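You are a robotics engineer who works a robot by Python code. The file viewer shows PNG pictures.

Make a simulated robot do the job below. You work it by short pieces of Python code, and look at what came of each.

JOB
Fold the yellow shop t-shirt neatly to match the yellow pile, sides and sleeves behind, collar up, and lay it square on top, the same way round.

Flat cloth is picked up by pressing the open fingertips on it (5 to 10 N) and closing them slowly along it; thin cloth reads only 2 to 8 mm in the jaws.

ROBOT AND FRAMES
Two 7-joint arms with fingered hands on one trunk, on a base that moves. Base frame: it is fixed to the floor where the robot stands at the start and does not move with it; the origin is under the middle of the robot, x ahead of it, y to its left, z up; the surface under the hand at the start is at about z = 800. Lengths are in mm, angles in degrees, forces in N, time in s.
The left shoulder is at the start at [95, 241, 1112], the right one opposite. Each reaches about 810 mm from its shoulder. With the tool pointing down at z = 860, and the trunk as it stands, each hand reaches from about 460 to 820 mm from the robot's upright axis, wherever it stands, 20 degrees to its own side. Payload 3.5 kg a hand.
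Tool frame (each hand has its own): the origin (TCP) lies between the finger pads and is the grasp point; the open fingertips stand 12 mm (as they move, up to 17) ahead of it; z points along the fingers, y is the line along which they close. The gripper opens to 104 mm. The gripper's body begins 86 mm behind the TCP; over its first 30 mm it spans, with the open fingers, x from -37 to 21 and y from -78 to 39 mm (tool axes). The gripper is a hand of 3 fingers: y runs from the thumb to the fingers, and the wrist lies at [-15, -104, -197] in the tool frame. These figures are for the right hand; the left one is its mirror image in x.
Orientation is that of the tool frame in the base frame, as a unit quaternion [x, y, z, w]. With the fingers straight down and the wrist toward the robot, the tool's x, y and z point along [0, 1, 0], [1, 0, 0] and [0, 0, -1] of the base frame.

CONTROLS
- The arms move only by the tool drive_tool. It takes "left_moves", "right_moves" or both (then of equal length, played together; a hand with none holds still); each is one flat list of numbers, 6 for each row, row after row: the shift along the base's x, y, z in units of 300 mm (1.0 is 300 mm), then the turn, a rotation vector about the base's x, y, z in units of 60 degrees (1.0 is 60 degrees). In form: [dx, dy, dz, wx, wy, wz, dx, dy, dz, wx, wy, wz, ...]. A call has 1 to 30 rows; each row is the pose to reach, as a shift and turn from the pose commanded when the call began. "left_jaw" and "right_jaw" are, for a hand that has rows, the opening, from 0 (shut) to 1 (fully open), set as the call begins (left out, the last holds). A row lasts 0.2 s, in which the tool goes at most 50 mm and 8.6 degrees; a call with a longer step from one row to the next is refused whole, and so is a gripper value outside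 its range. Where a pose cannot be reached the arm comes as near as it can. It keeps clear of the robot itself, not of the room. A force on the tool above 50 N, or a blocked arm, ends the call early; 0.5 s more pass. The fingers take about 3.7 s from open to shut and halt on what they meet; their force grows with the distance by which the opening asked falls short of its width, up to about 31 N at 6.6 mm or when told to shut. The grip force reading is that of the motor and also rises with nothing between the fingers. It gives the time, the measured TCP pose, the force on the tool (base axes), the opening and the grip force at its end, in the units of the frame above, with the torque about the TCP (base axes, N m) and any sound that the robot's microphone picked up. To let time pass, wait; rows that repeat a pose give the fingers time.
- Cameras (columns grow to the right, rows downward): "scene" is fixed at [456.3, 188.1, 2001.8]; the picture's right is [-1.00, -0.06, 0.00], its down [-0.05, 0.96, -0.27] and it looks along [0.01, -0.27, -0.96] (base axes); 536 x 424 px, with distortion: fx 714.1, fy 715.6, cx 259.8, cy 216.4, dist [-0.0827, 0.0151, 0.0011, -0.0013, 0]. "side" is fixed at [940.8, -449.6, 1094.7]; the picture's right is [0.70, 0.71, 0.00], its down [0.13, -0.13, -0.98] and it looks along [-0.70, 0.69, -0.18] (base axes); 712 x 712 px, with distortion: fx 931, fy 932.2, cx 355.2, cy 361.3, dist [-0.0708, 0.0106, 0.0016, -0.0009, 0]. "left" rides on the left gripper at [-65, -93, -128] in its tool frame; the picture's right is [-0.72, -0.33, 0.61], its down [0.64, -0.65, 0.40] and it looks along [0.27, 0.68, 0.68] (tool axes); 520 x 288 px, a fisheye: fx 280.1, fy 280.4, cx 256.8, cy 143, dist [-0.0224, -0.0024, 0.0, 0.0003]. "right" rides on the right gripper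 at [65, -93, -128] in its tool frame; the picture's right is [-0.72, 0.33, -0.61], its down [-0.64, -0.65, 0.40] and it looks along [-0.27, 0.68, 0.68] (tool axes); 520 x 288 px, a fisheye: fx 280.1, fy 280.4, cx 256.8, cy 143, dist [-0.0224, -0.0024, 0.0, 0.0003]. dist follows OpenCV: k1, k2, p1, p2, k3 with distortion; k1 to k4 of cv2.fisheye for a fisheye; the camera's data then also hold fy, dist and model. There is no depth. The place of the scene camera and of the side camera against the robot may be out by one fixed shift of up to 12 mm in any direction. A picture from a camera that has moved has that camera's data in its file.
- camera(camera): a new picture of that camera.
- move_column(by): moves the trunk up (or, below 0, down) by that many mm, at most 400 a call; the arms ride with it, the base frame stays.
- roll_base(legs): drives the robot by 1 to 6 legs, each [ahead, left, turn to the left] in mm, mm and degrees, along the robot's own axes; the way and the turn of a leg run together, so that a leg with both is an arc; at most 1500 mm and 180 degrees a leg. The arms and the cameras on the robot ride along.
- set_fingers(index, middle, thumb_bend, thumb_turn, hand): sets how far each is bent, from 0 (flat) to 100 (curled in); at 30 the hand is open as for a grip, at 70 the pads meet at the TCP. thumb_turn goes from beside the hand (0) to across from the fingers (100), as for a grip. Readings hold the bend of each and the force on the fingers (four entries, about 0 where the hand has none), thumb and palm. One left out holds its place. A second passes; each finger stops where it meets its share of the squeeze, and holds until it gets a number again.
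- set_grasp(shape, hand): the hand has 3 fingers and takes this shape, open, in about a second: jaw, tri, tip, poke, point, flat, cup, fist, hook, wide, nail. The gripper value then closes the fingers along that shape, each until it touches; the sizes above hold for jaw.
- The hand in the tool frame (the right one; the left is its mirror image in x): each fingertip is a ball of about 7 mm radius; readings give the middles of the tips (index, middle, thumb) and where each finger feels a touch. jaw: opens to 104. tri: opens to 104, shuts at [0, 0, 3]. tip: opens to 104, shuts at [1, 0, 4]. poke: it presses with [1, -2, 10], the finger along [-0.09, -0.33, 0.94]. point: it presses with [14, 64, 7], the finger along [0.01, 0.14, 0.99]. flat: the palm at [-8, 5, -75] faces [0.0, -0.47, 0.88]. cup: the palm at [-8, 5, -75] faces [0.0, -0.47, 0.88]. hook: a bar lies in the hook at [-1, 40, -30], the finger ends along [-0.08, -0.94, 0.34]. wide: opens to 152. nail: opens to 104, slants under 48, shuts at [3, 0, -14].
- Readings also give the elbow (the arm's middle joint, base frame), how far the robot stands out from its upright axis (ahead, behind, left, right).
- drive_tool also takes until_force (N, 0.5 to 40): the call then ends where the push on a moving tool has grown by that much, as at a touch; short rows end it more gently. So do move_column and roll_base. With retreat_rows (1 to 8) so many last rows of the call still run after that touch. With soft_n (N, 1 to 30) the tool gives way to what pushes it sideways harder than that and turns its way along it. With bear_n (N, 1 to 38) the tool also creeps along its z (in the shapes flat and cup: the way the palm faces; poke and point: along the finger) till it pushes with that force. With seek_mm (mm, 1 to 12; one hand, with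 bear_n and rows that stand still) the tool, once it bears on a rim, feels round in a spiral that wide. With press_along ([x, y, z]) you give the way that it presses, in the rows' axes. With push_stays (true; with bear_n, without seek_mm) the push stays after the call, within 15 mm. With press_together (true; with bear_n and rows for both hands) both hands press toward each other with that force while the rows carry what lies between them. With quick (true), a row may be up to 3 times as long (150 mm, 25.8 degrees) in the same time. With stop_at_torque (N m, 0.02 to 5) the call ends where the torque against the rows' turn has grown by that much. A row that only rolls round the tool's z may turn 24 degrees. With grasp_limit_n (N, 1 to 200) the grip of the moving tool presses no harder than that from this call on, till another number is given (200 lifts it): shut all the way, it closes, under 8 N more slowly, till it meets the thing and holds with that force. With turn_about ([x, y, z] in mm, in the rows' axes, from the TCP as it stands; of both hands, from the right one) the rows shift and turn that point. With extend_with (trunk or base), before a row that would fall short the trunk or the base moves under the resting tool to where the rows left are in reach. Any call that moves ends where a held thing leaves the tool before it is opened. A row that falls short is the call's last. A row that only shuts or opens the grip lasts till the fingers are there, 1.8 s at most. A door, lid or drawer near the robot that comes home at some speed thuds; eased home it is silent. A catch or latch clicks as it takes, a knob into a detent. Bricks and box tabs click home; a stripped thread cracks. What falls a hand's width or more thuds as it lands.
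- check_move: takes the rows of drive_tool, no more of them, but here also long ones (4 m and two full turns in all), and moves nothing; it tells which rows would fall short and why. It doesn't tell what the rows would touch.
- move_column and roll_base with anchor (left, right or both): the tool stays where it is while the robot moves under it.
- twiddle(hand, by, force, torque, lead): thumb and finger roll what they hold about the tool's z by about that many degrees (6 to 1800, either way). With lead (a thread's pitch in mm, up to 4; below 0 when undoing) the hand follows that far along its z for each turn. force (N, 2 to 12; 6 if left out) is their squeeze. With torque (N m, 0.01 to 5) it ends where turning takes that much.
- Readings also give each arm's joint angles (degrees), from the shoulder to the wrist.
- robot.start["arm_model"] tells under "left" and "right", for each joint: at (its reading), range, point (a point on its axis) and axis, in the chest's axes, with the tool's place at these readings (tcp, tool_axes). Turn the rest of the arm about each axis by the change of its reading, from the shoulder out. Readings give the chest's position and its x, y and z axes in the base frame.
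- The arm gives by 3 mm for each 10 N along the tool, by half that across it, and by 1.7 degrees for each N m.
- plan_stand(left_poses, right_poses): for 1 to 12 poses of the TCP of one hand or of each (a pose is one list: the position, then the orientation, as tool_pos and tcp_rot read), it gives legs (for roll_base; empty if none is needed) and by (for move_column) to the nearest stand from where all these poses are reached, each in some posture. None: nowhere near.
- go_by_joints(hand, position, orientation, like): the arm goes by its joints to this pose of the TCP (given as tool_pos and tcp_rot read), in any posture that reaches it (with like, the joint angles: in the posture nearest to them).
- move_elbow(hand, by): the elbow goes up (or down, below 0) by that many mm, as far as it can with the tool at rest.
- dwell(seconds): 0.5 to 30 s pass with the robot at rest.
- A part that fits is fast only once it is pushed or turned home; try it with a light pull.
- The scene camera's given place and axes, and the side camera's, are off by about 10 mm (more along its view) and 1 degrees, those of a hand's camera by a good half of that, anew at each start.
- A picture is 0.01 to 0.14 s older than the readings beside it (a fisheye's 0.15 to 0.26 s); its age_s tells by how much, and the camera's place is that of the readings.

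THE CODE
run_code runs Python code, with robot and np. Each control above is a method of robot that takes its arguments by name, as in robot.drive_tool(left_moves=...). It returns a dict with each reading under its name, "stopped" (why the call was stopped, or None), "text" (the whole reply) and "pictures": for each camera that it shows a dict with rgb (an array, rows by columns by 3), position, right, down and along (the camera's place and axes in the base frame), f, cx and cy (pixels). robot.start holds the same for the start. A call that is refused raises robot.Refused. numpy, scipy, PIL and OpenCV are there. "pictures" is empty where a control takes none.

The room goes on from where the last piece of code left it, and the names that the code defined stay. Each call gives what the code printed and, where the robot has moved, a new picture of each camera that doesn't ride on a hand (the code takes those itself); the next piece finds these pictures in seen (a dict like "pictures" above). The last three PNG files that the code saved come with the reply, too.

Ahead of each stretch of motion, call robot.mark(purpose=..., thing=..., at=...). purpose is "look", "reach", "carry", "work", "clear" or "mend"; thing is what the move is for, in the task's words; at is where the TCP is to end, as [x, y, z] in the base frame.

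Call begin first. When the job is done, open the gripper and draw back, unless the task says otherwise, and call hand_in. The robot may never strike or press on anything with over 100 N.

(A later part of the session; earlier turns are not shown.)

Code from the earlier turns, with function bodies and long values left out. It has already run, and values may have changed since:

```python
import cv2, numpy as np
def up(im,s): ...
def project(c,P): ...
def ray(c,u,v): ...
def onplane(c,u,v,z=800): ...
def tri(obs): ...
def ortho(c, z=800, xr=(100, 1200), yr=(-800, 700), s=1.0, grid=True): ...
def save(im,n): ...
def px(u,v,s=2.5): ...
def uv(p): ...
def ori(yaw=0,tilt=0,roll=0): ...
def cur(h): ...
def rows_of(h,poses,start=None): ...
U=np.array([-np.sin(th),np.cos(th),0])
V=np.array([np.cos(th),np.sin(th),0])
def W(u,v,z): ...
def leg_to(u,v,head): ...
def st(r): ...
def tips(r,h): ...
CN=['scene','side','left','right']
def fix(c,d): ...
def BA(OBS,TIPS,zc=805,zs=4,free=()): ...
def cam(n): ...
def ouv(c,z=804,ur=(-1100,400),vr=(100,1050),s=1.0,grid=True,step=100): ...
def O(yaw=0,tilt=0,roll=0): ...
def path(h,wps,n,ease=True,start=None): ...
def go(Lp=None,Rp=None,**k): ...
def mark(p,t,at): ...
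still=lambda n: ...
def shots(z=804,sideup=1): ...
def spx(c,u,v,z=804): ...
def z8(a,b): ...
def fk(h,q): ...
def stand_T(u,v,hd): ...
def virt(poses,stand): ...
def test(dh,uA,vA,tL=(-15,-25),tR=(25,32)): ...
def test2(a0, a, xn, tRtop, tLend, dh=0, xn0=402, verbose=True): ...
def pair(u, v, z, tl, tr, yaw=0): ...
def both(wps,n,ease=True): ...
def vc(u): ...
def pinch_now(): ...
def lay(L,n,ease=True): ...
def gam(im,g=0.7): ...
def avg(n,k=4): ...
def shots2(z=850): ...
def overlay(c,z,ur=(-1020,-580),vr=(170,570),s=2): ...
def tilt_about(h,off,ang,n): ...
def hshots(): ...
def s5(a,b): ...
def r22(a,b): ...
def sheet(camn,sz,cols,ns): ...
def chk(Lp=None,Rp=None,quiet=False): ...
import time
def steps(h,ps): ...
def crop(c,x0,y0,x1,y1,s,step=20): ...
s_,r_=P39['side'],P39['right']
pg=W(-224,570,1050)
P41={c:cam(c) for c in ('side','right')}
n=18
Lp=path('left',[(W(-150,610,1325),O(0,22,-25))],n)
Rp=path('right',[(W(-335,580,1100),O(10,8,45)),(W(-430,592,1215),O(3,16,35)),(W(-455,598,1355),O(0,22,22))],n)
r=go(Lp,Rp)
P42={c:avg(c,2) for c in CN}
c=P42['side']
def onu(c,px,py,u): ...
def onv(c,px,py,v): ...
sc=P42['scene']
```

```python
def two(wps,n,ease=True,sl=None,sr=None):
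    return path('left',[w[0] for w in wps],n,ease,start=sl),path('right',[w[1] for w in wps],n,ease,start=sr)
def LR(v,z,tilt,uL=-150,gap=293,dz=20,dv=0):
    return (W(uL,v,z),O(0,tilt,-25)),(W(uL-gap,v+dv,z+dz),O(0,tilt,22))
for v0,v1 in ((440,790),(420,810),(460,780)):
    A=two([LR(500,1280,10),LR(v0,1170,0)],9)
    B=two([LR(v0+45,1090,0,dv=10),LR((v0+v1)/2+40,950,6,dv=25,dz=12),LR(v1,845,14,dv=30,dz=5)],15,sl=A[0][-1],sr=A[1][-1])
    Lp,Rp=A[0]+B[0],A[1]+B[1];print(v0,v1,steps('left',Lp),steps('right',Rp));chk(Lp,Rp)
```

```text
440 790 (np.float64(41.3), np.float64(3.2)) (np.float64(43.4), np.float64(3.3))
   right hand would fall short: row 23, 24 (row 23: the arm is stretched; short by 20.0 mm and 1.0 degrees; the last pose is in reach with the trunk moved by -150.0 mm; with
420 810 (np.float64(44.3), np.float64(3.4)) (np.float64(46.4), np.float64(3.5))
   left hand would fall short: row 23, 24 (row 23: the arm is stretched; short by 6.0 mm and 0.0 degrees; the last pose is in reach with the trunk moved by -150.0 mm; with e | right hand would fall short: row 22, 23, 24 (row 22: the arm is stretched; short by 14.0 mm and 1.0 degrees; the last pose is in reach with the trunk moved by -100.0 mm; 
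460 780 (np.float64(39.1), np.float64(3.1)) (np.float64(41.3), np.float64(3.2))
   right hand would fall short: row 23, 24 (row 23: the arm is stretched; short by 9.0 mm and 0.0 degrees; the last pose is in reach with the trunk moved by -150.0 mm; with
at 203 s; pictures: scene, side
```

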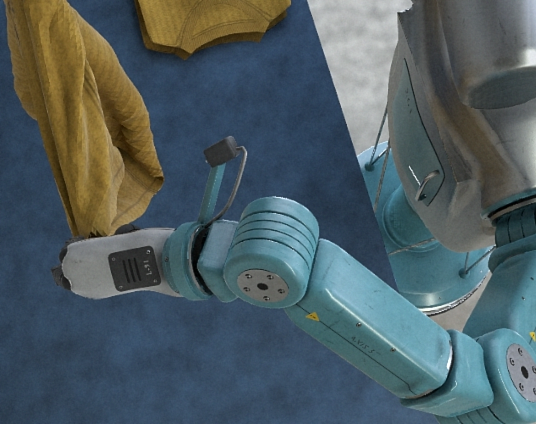

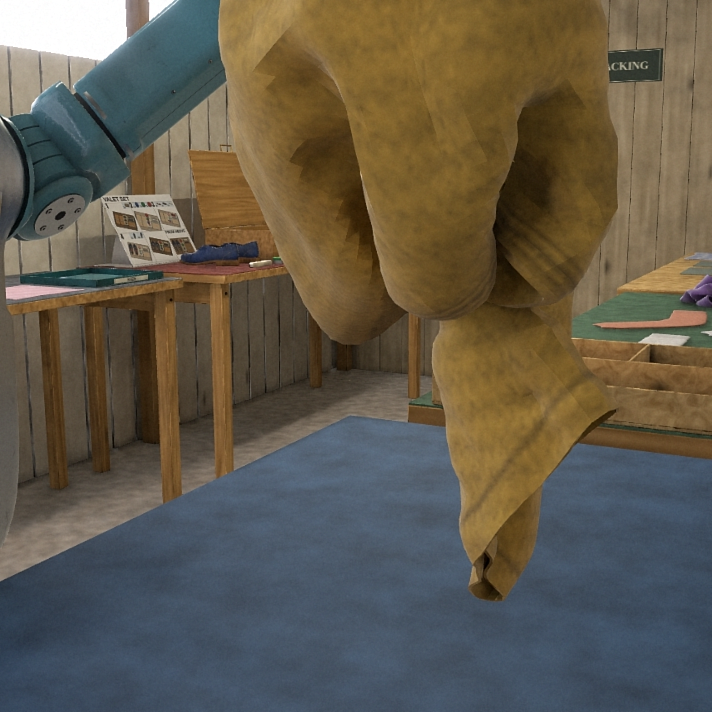

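```python
v0,v1=425,770
A=two([LR(500,1280,10),LR(v0,1170,0)],10)
B=two([LR(v0+45,1090,0,dv=8),LR((v0+v1)/2+40,955,10,dv=15,dz=12),LR(v1,850,24,dv=15,dz=8)],16,sl=A[0][-1],sr=A[1][-1])
Lp,Rp=A[0]+B[0],A[1]+B[1];print(steps('left',Lp),steps('right',Rp))
assert chk(Lp,Rp)
mark('mend','yellow t-shirt: lay it face down, hem half on top',Lp[-1][0])
r=go(Lp,Rp)
P43={c:avg(c,2) for c in CN}
save(gam(up(P43['scene']['rgb'],2)),'a.png')
save(gam(np.vstack([up(P43['left']['rgb'],2),up(P43['right']['rgb'],2)])),'h.png')
save(gam(up(P43['side']['rgb'],1.4)),'b.png')
```

```text
(np.float64(38.0), np.float64(2.9)) (np.float64(39.0), np.float64(3.0))
   every row is in reach
t 209.0 stopped None
  left uvz [-150.3  770.   849.9] F(uvz) [-5.   1.7  1. ] w 0.0 g 30.9 ff [0.0, 0.0, 0.0, 0.1, 0.1, 0.0]
  right uvz [-443.9  785.9  859.9] F(uvz) [ 8.  -0.3 -3.1] w 19.2 g 31.1 ff [0.0, 0.0, 0.1, 0.0, 0.1, 0.1]
at 210 s; pictures: scene, side, a.png, h.png, b.png
```

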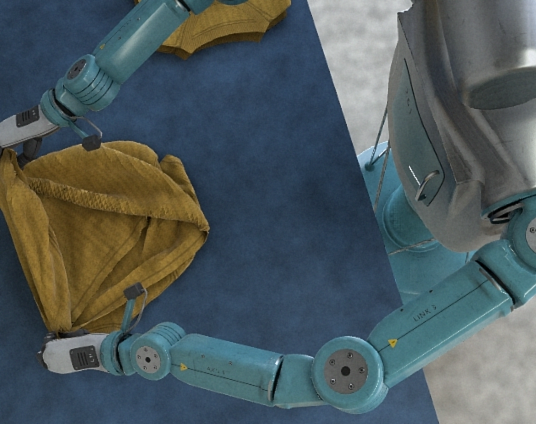

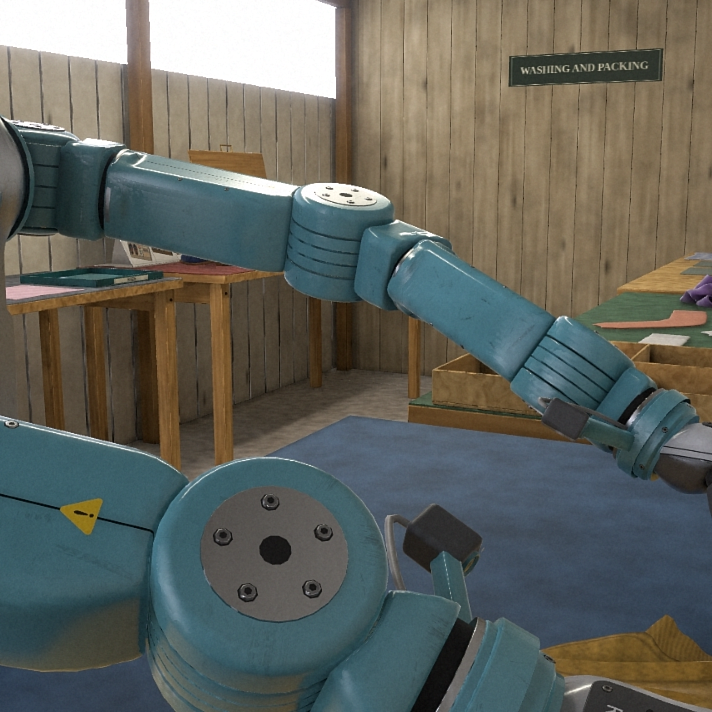

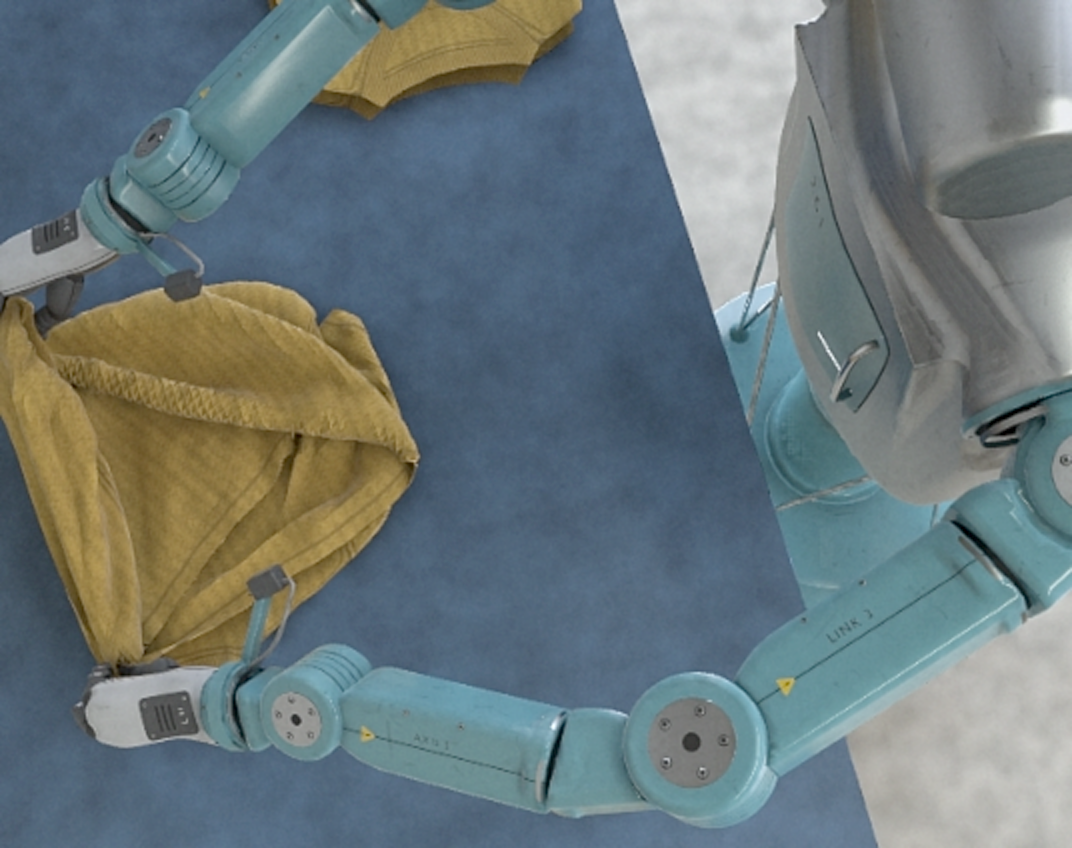

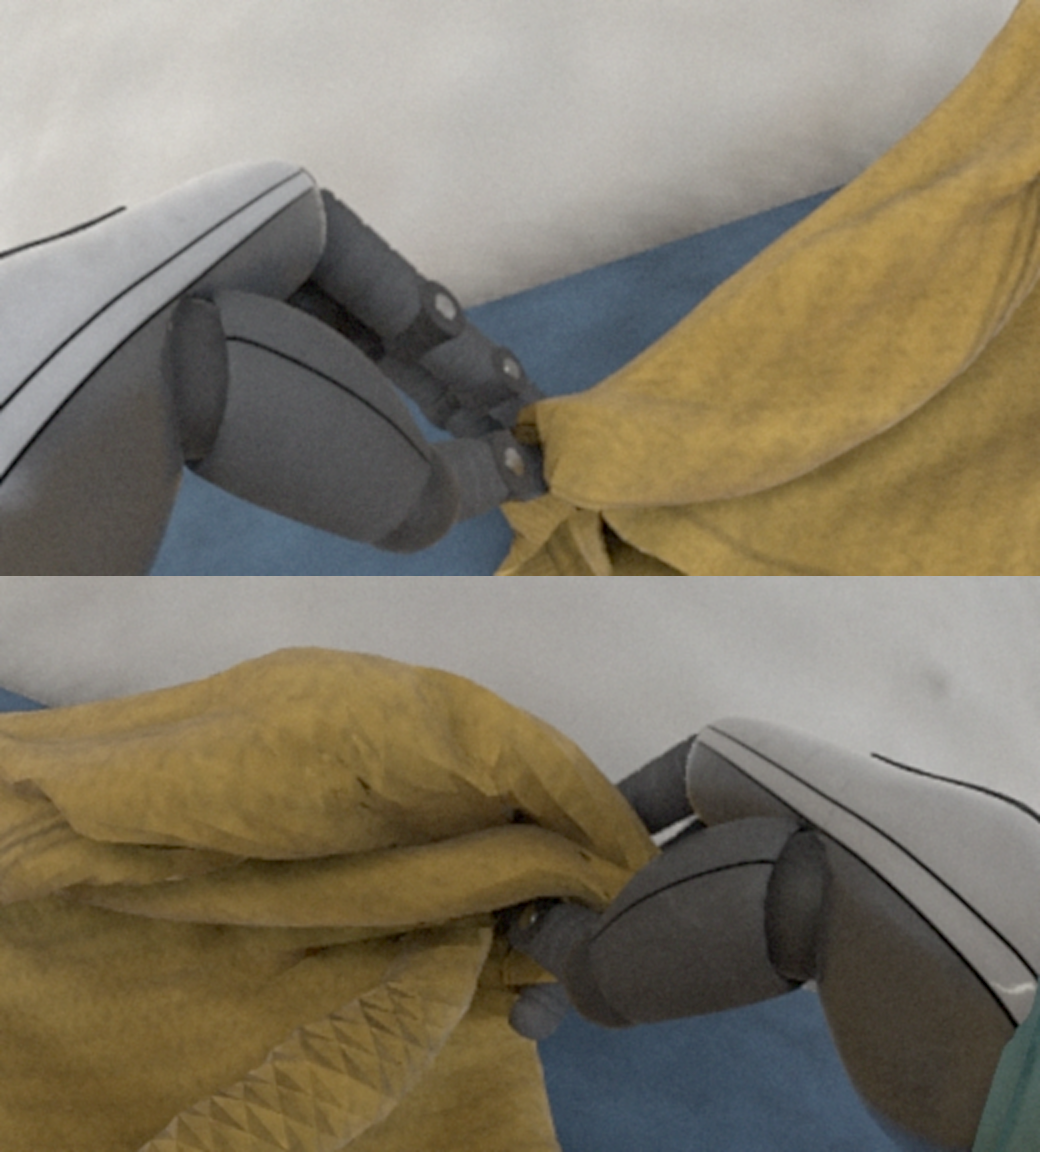

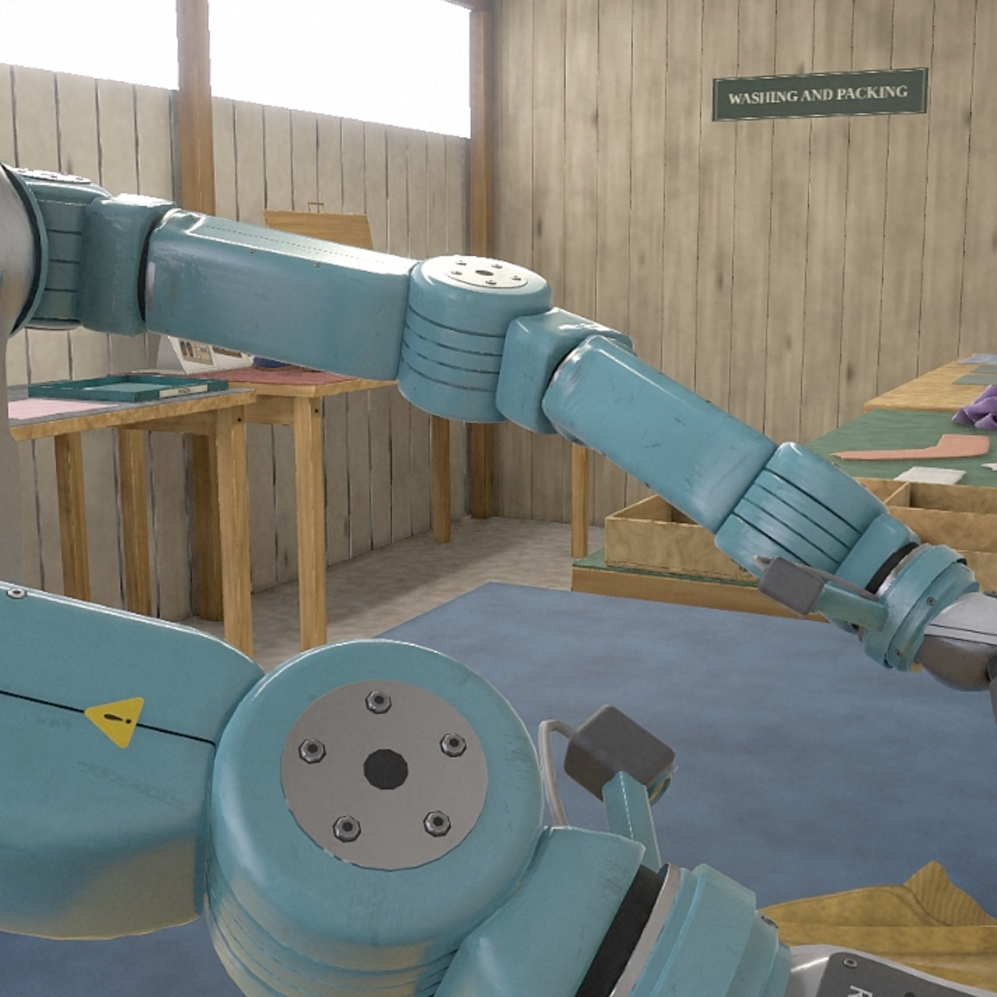

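```python
sc=avg('scene',8)
save(gam(ouv(sc,z=815,ur=(-540,-60),vr=(400,860),s=2.6,step=100),.7),'a.png')
save(gam(up(sc['rgb'][130:350,0:230],5),.7),'b.png')
P43l=avg('left',4);P43r=avg('right',4)
save(gam(np.vstack([up(P43l['rgb'],2.4),up(P43r['rgb'],2.4)]),.7),'h.png')
```

```text
at 218 s; pictures: a.png, b.png, h.png
```

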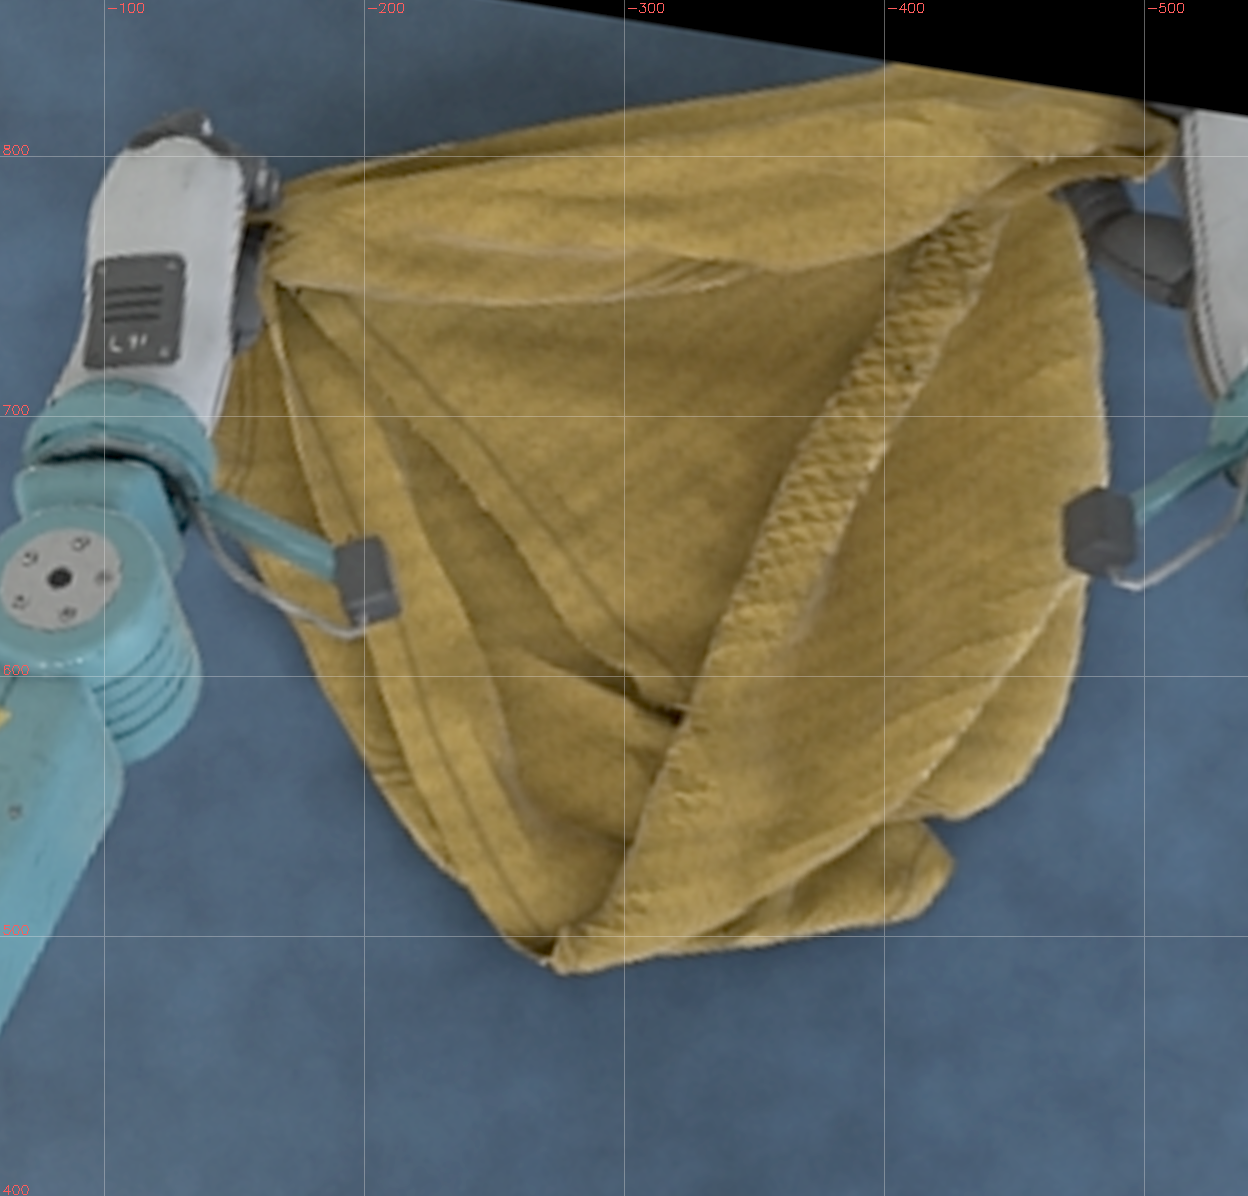

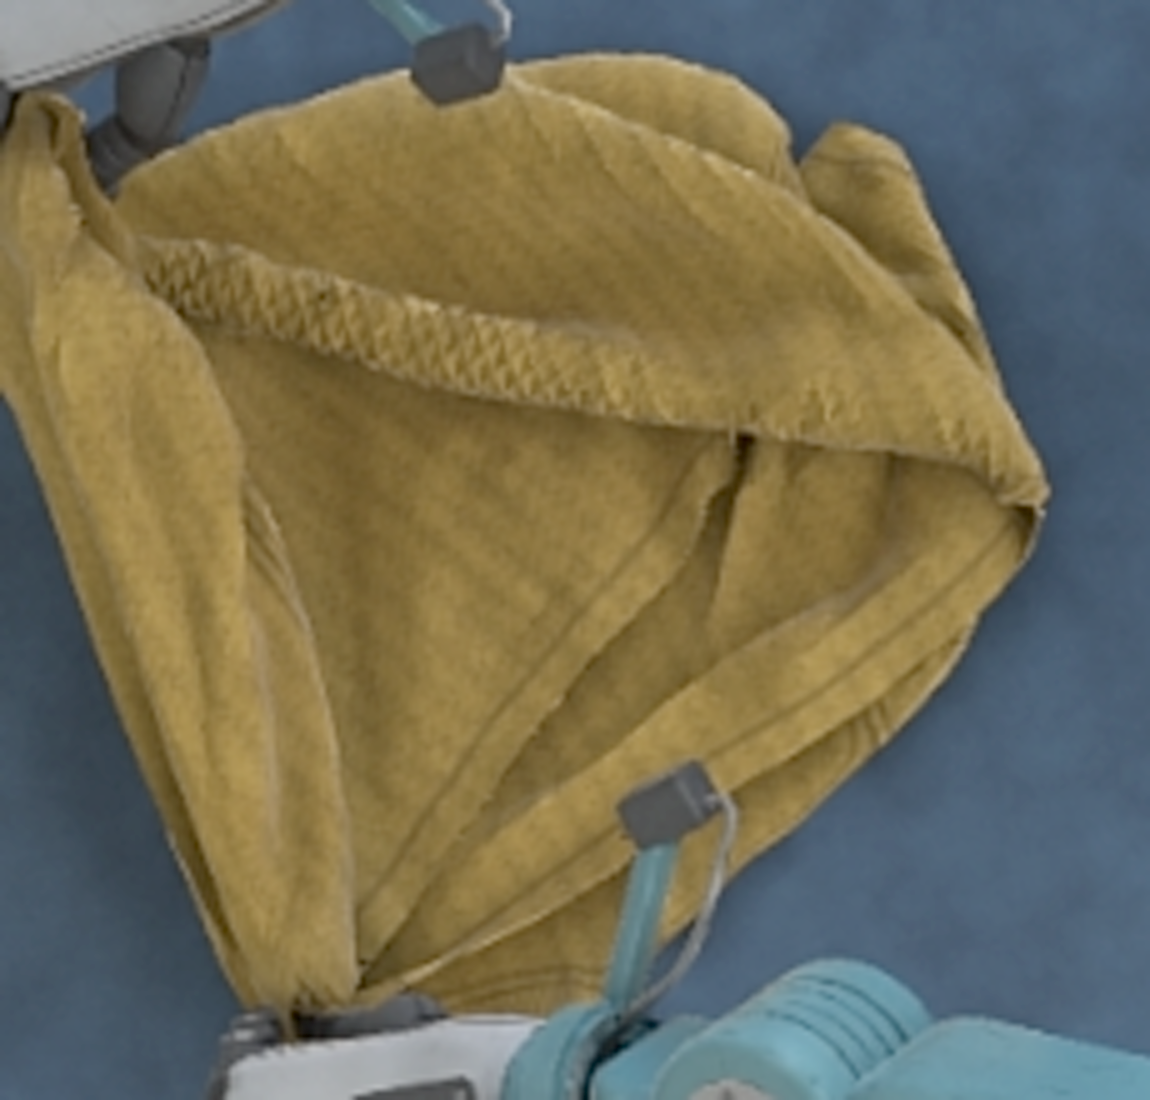

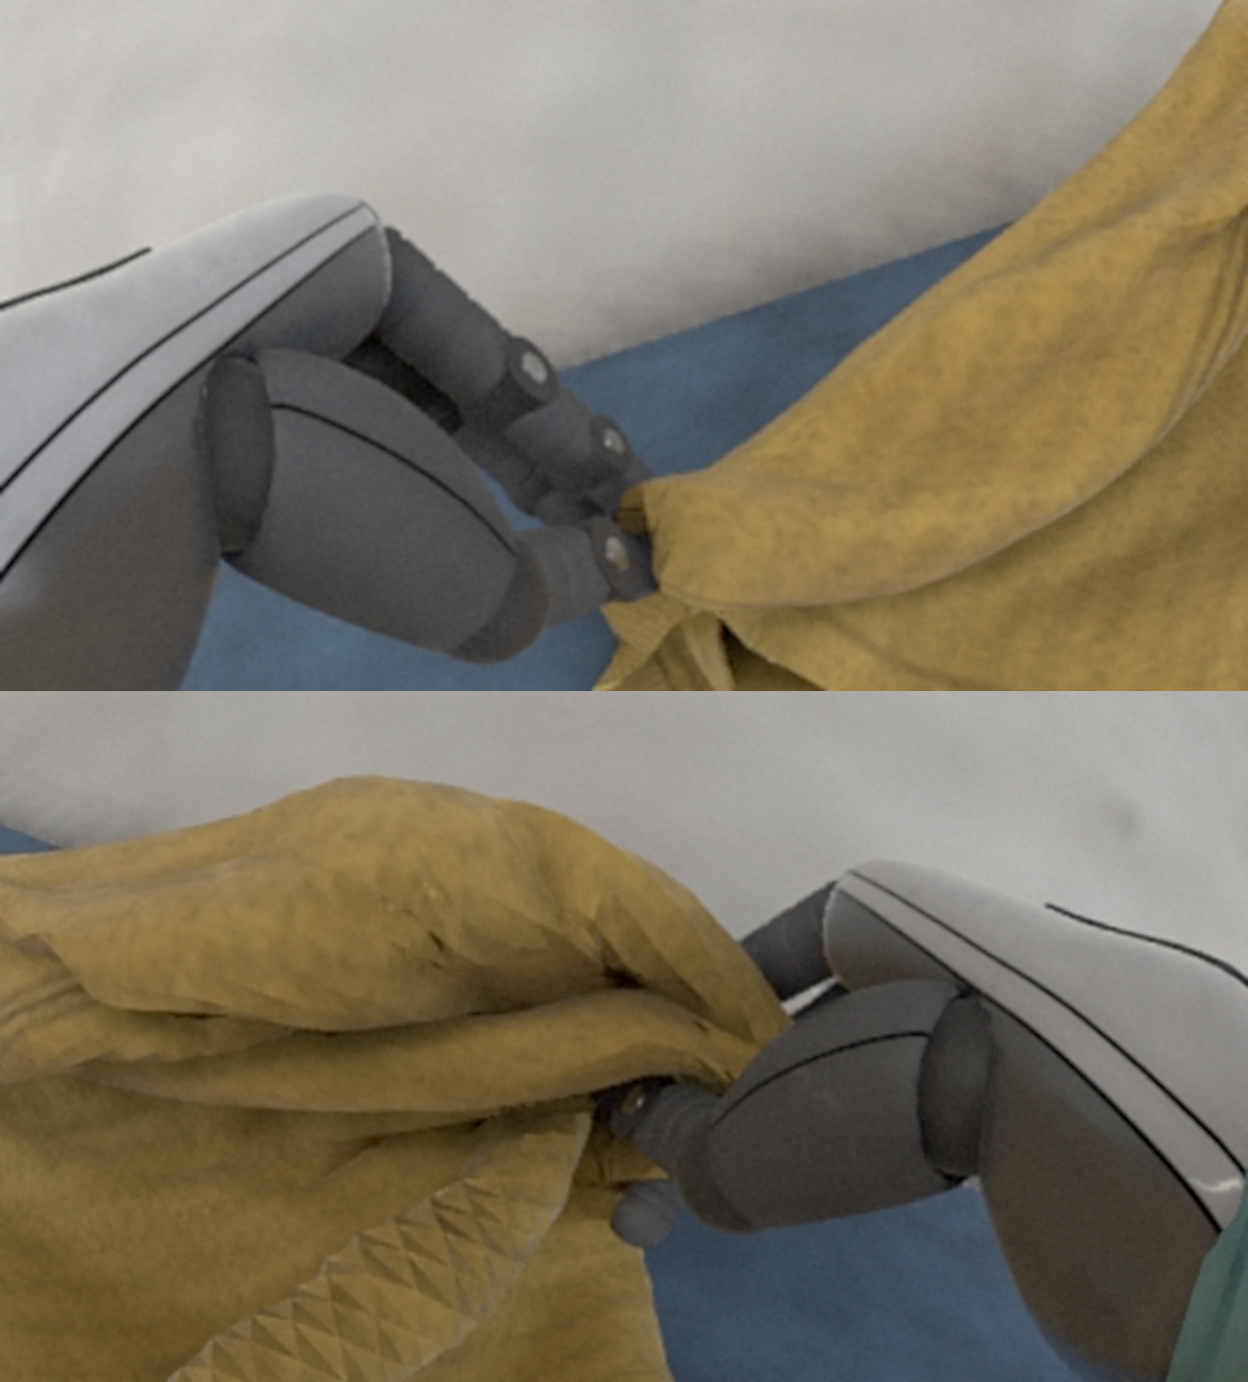

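```python
p,e=tri([(P43['side'],665,617),(sc,208.6,228.5)]);print(uv(p),e)
(pl,ql),(pr,qr)=cur('left'),cur('right')
n0=6;n=14
zl=ql.apply([0,0,1]);zr=qr.apply([0,0,1])
Lp=[(pl,ql)]*n0+path('left',[(pl-60*zl+[0,0,15],ql),(W(-30,680,985),O(0,14,-15)),(W(-20,600,1010),O(0,5,-10))],n)
Rp=[(pr,qr)]*n0+path('right',[(pr-60*zr+[0,0,20],qr),(W(-440,640,975),O(15,12,15)),(W(-345,500,945),O(35,0,10))],n)
print(steps('left',Lp),steps('right',Rp))
assert chk(Lp,Rp)
mark('clear','yellow t-shirt: let go on the table',Rp[-1][0])
r=go(Lp,Rp,left_jaw=0.55,right_jaw=0.75)
P44={c:avg(c,3) for c in CN}
save(gam(ouv(P44['scene'],z=815,ur=(-560,-60),vr=(400,880),s=2.2,step=100),.7),'a.png')
save(gam(np.vstack([up(P44['left']['rgb'],2),up(P44['right']['rgb'],2)])),'h.png')
```

```text
[-247.2  590.4  873. ] [103.9, 103.9]
(np.float64(29.3), np.float64(2.7)) (np.float64(38.8), np.float64(6.0))
   every row is in reach
t 227.5 stopped None
  left uvz [ -16.2  600.2 1008.2] F(uvz) [ 0.5  1.2 -0.6] w 57.7 g 0.1 ff [0.1, 0.0, 0.0, 0.0, 0.1, 0.0]
  right uvz [-348.   500.5  944.8] F(uvz) [ 0.3 -0.9  1.2] w 75.0 g 0.1 ff [0.0, 0.1, 0.0, 0.0, 0.0, 0.0]
at 227 s; pictures: scene, side, a.png, h.png
```

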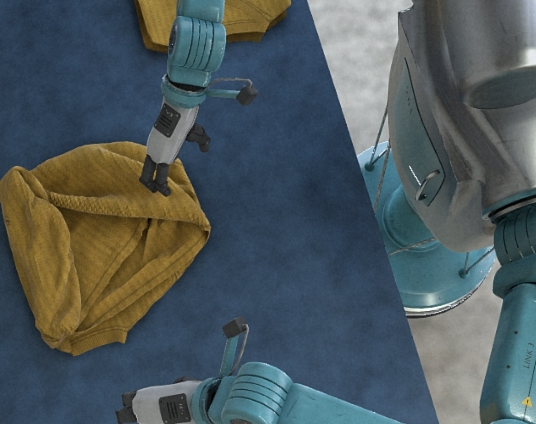

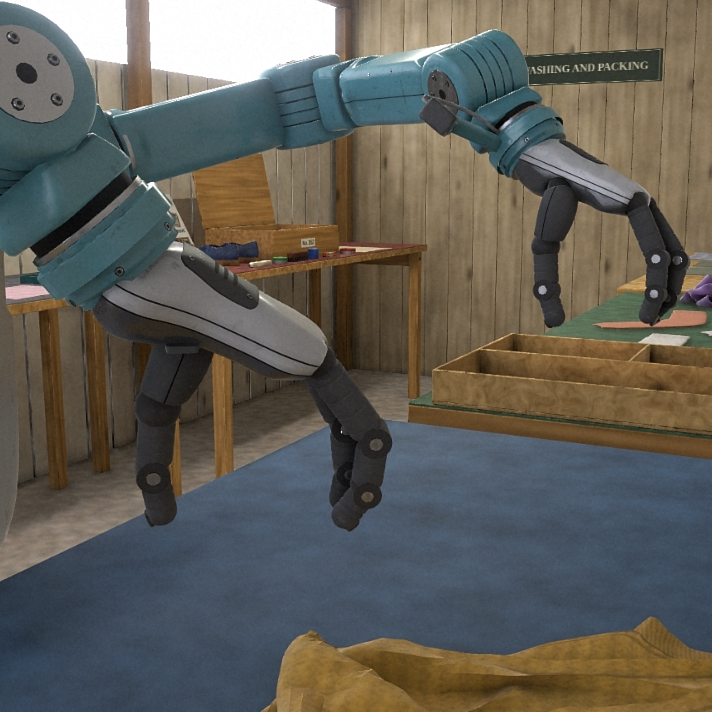

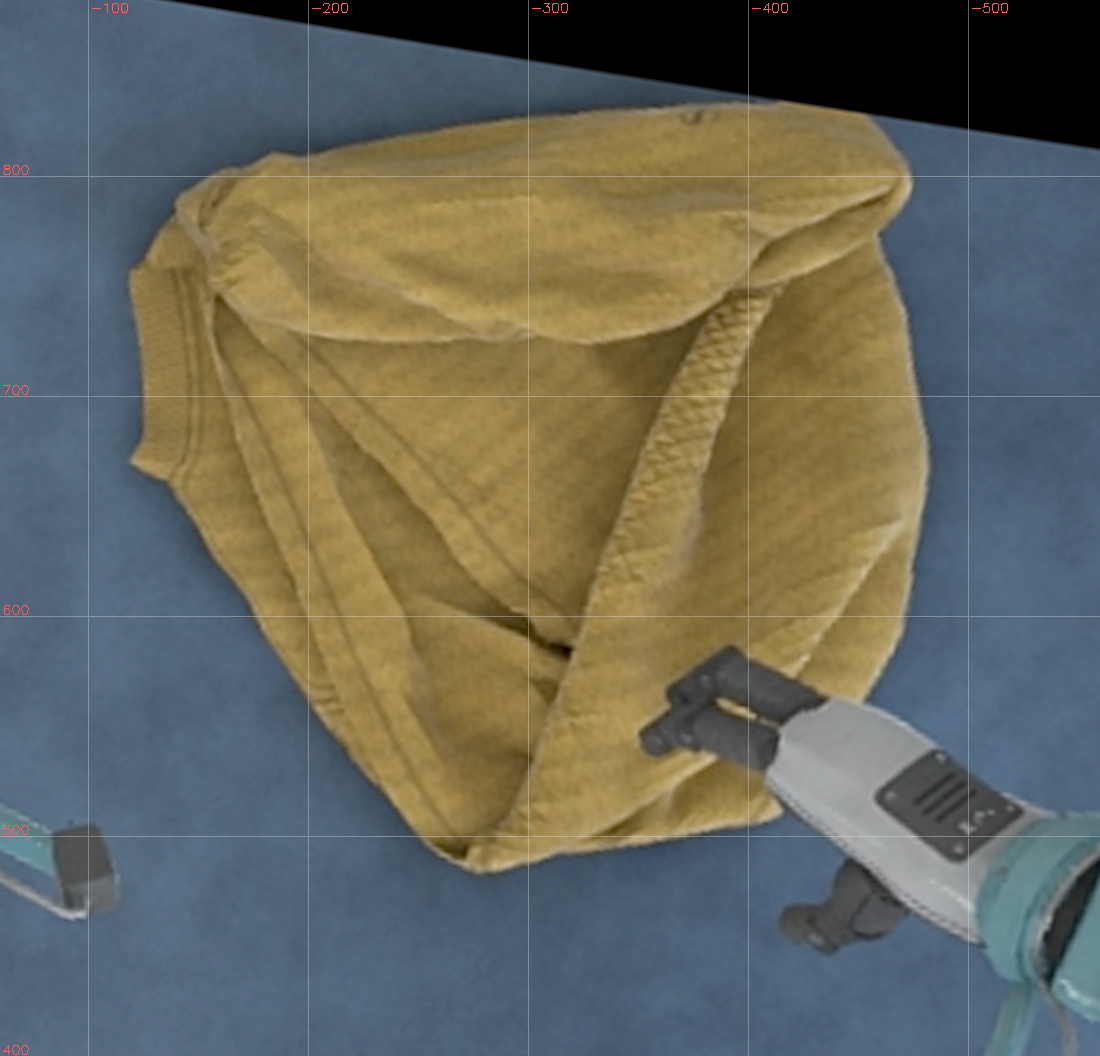

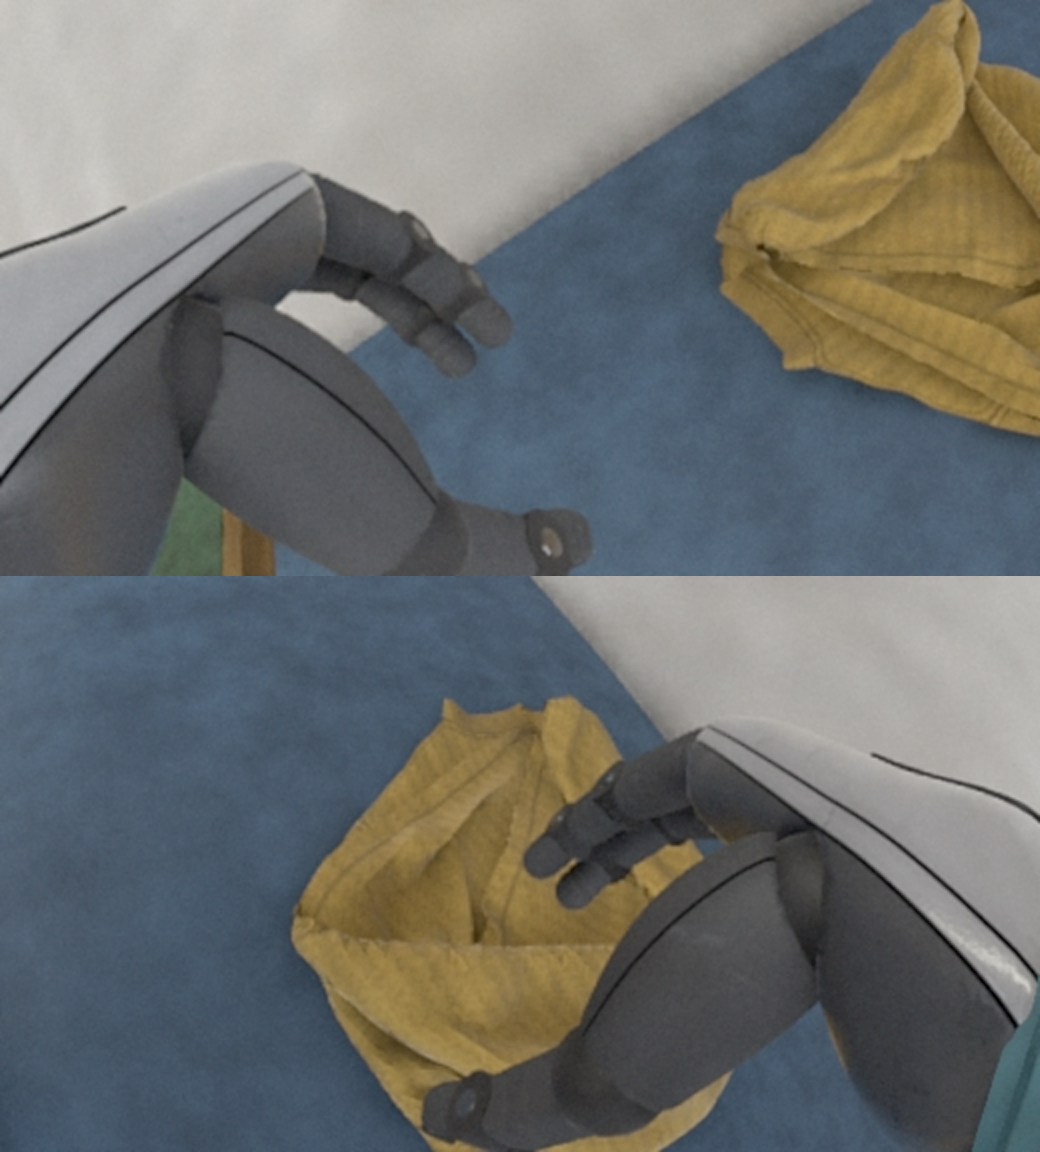

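```python
rr=avg('right',6);sd=avg('side',3);sc=avg('scene',8)
save(crop(rr,130,50,370,288,4.6),'a.png');save(crop(sd,240,590,712,712,2.8,40),'b.png');save(crop(sc,120,180,230,290,9),'h.png')
p,e=tri([(sd,311,632),(sc,207.5,229),(rr,151,169)]);print(uv(p),e)
```

```text
[-269.   489.3  832.5] [0.5, 0.7, 0.9]
at 227 s; pictures: a.png, b.png, h.png
```

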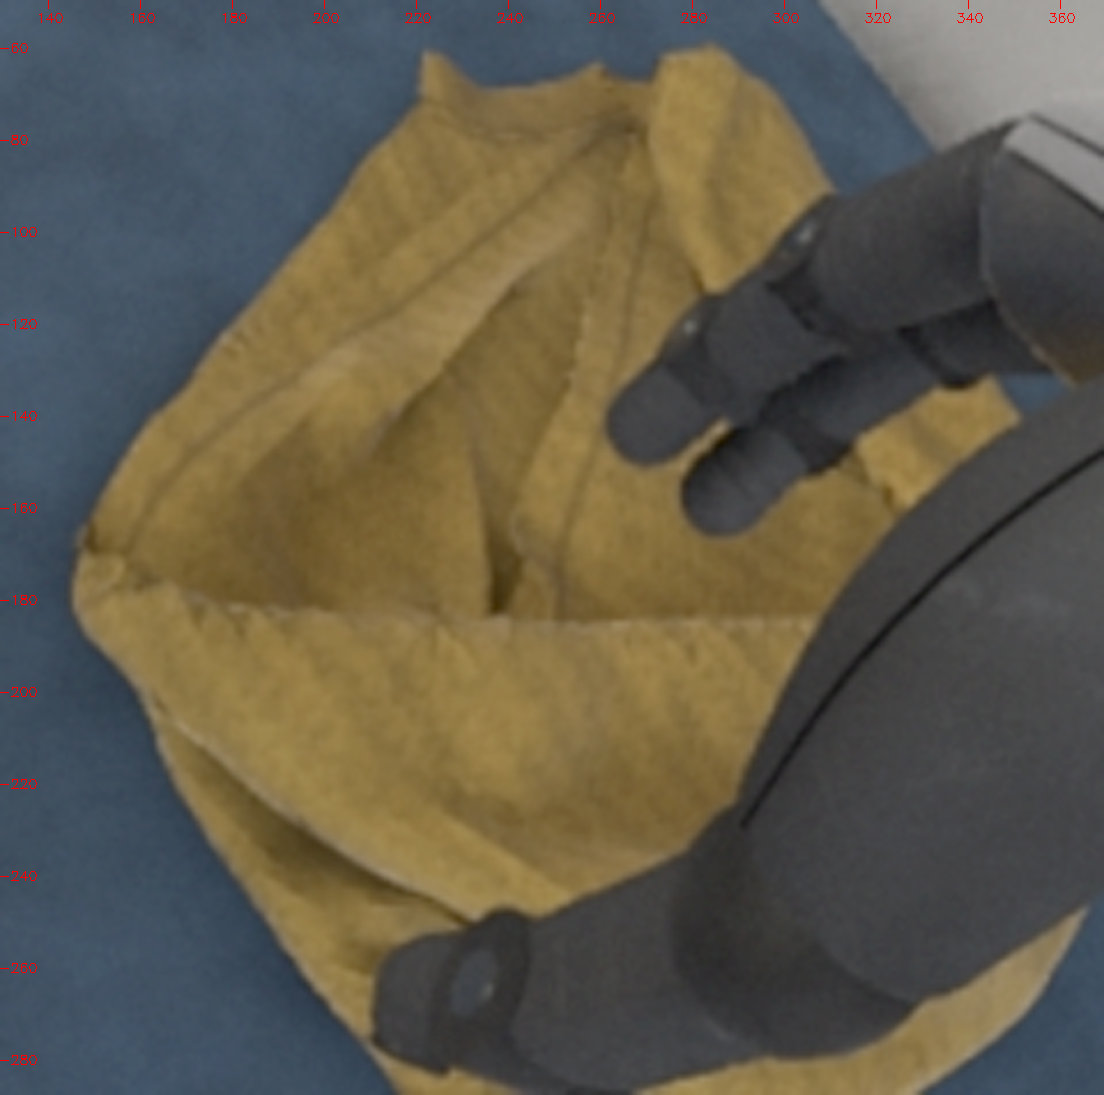

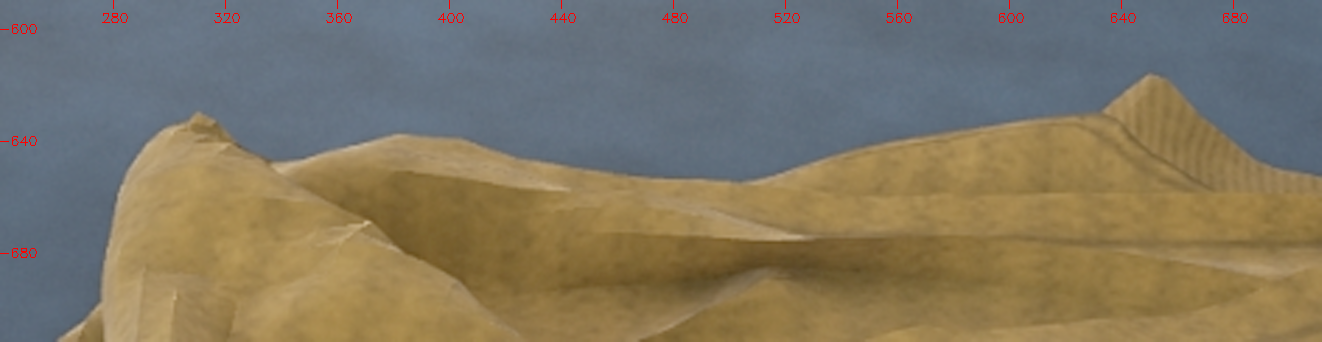

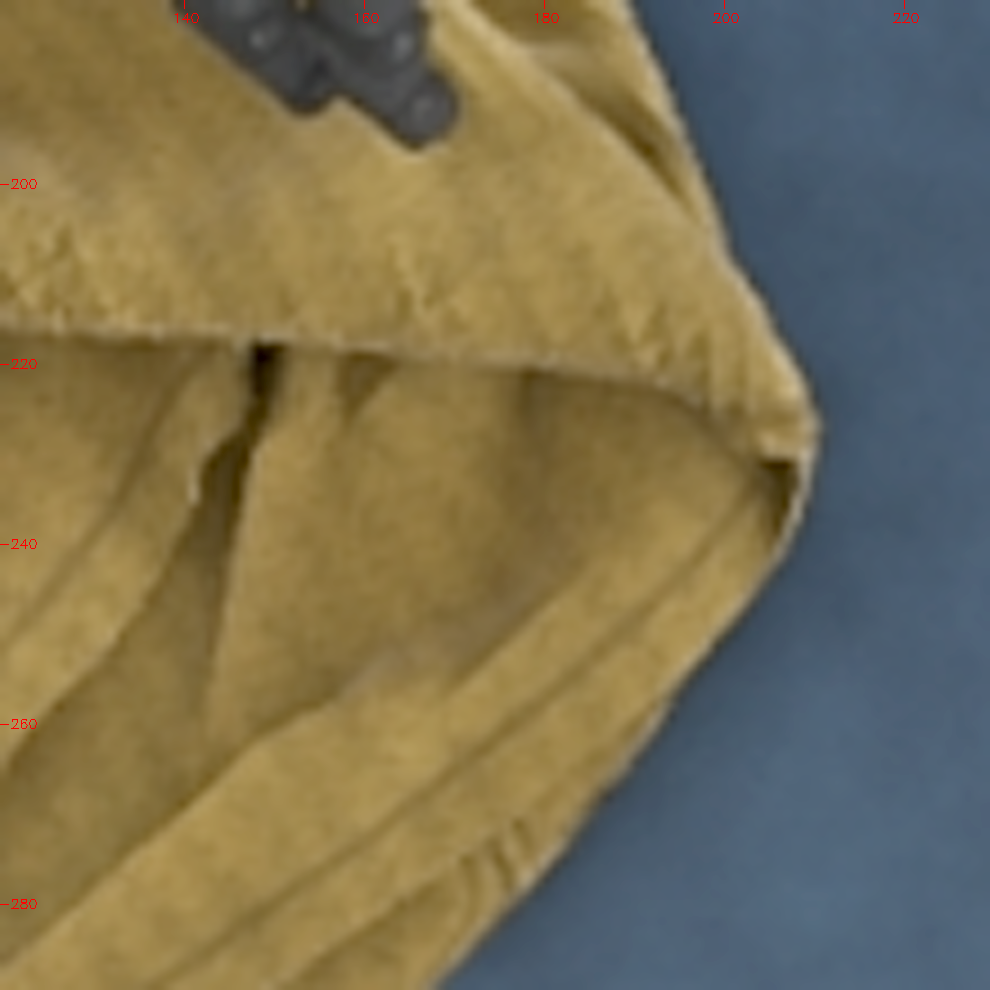

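```python
qg=O(55,0,0);pg=W(-272,497,824)
Rp=path('right',[(pg+[0,0,45]-8*U,O(52,0,2)),(pg,qg)],9)
assert chk(None,Rp)
mark('reach','yellow t-shirt: far hem corner',pg)
r=go(None,Rp,right_jaw=0.5)
P45={c:cam(c) for c in ('side','right')}
save(gam(up(P45['side']['rgb'][450:712,130:530],3)),'a.png');save(gam(up(P45['right']['rgb'],2.4)),'b.png')
```

```text
every row is in reach
t 229.6 stopped None
  left uvz [ -16.3  600.6 1008.2] F(uvz) [ 0.2  1.1 -0.5] w 57.7 g 0.1 ff [0.0, 0.1, 0.0, 0.0, 0.0, 0.1]
  right uvz [-272.   496.5  823.4] F(uvz) [ 0.4 -0.8  0.7] w 51.7 g 0.1 ff [0.0, 0.0, 0.1, 0.0, 0.0, 0.1]
at 230 s; pictures: scene, side, a.png, b.png
```

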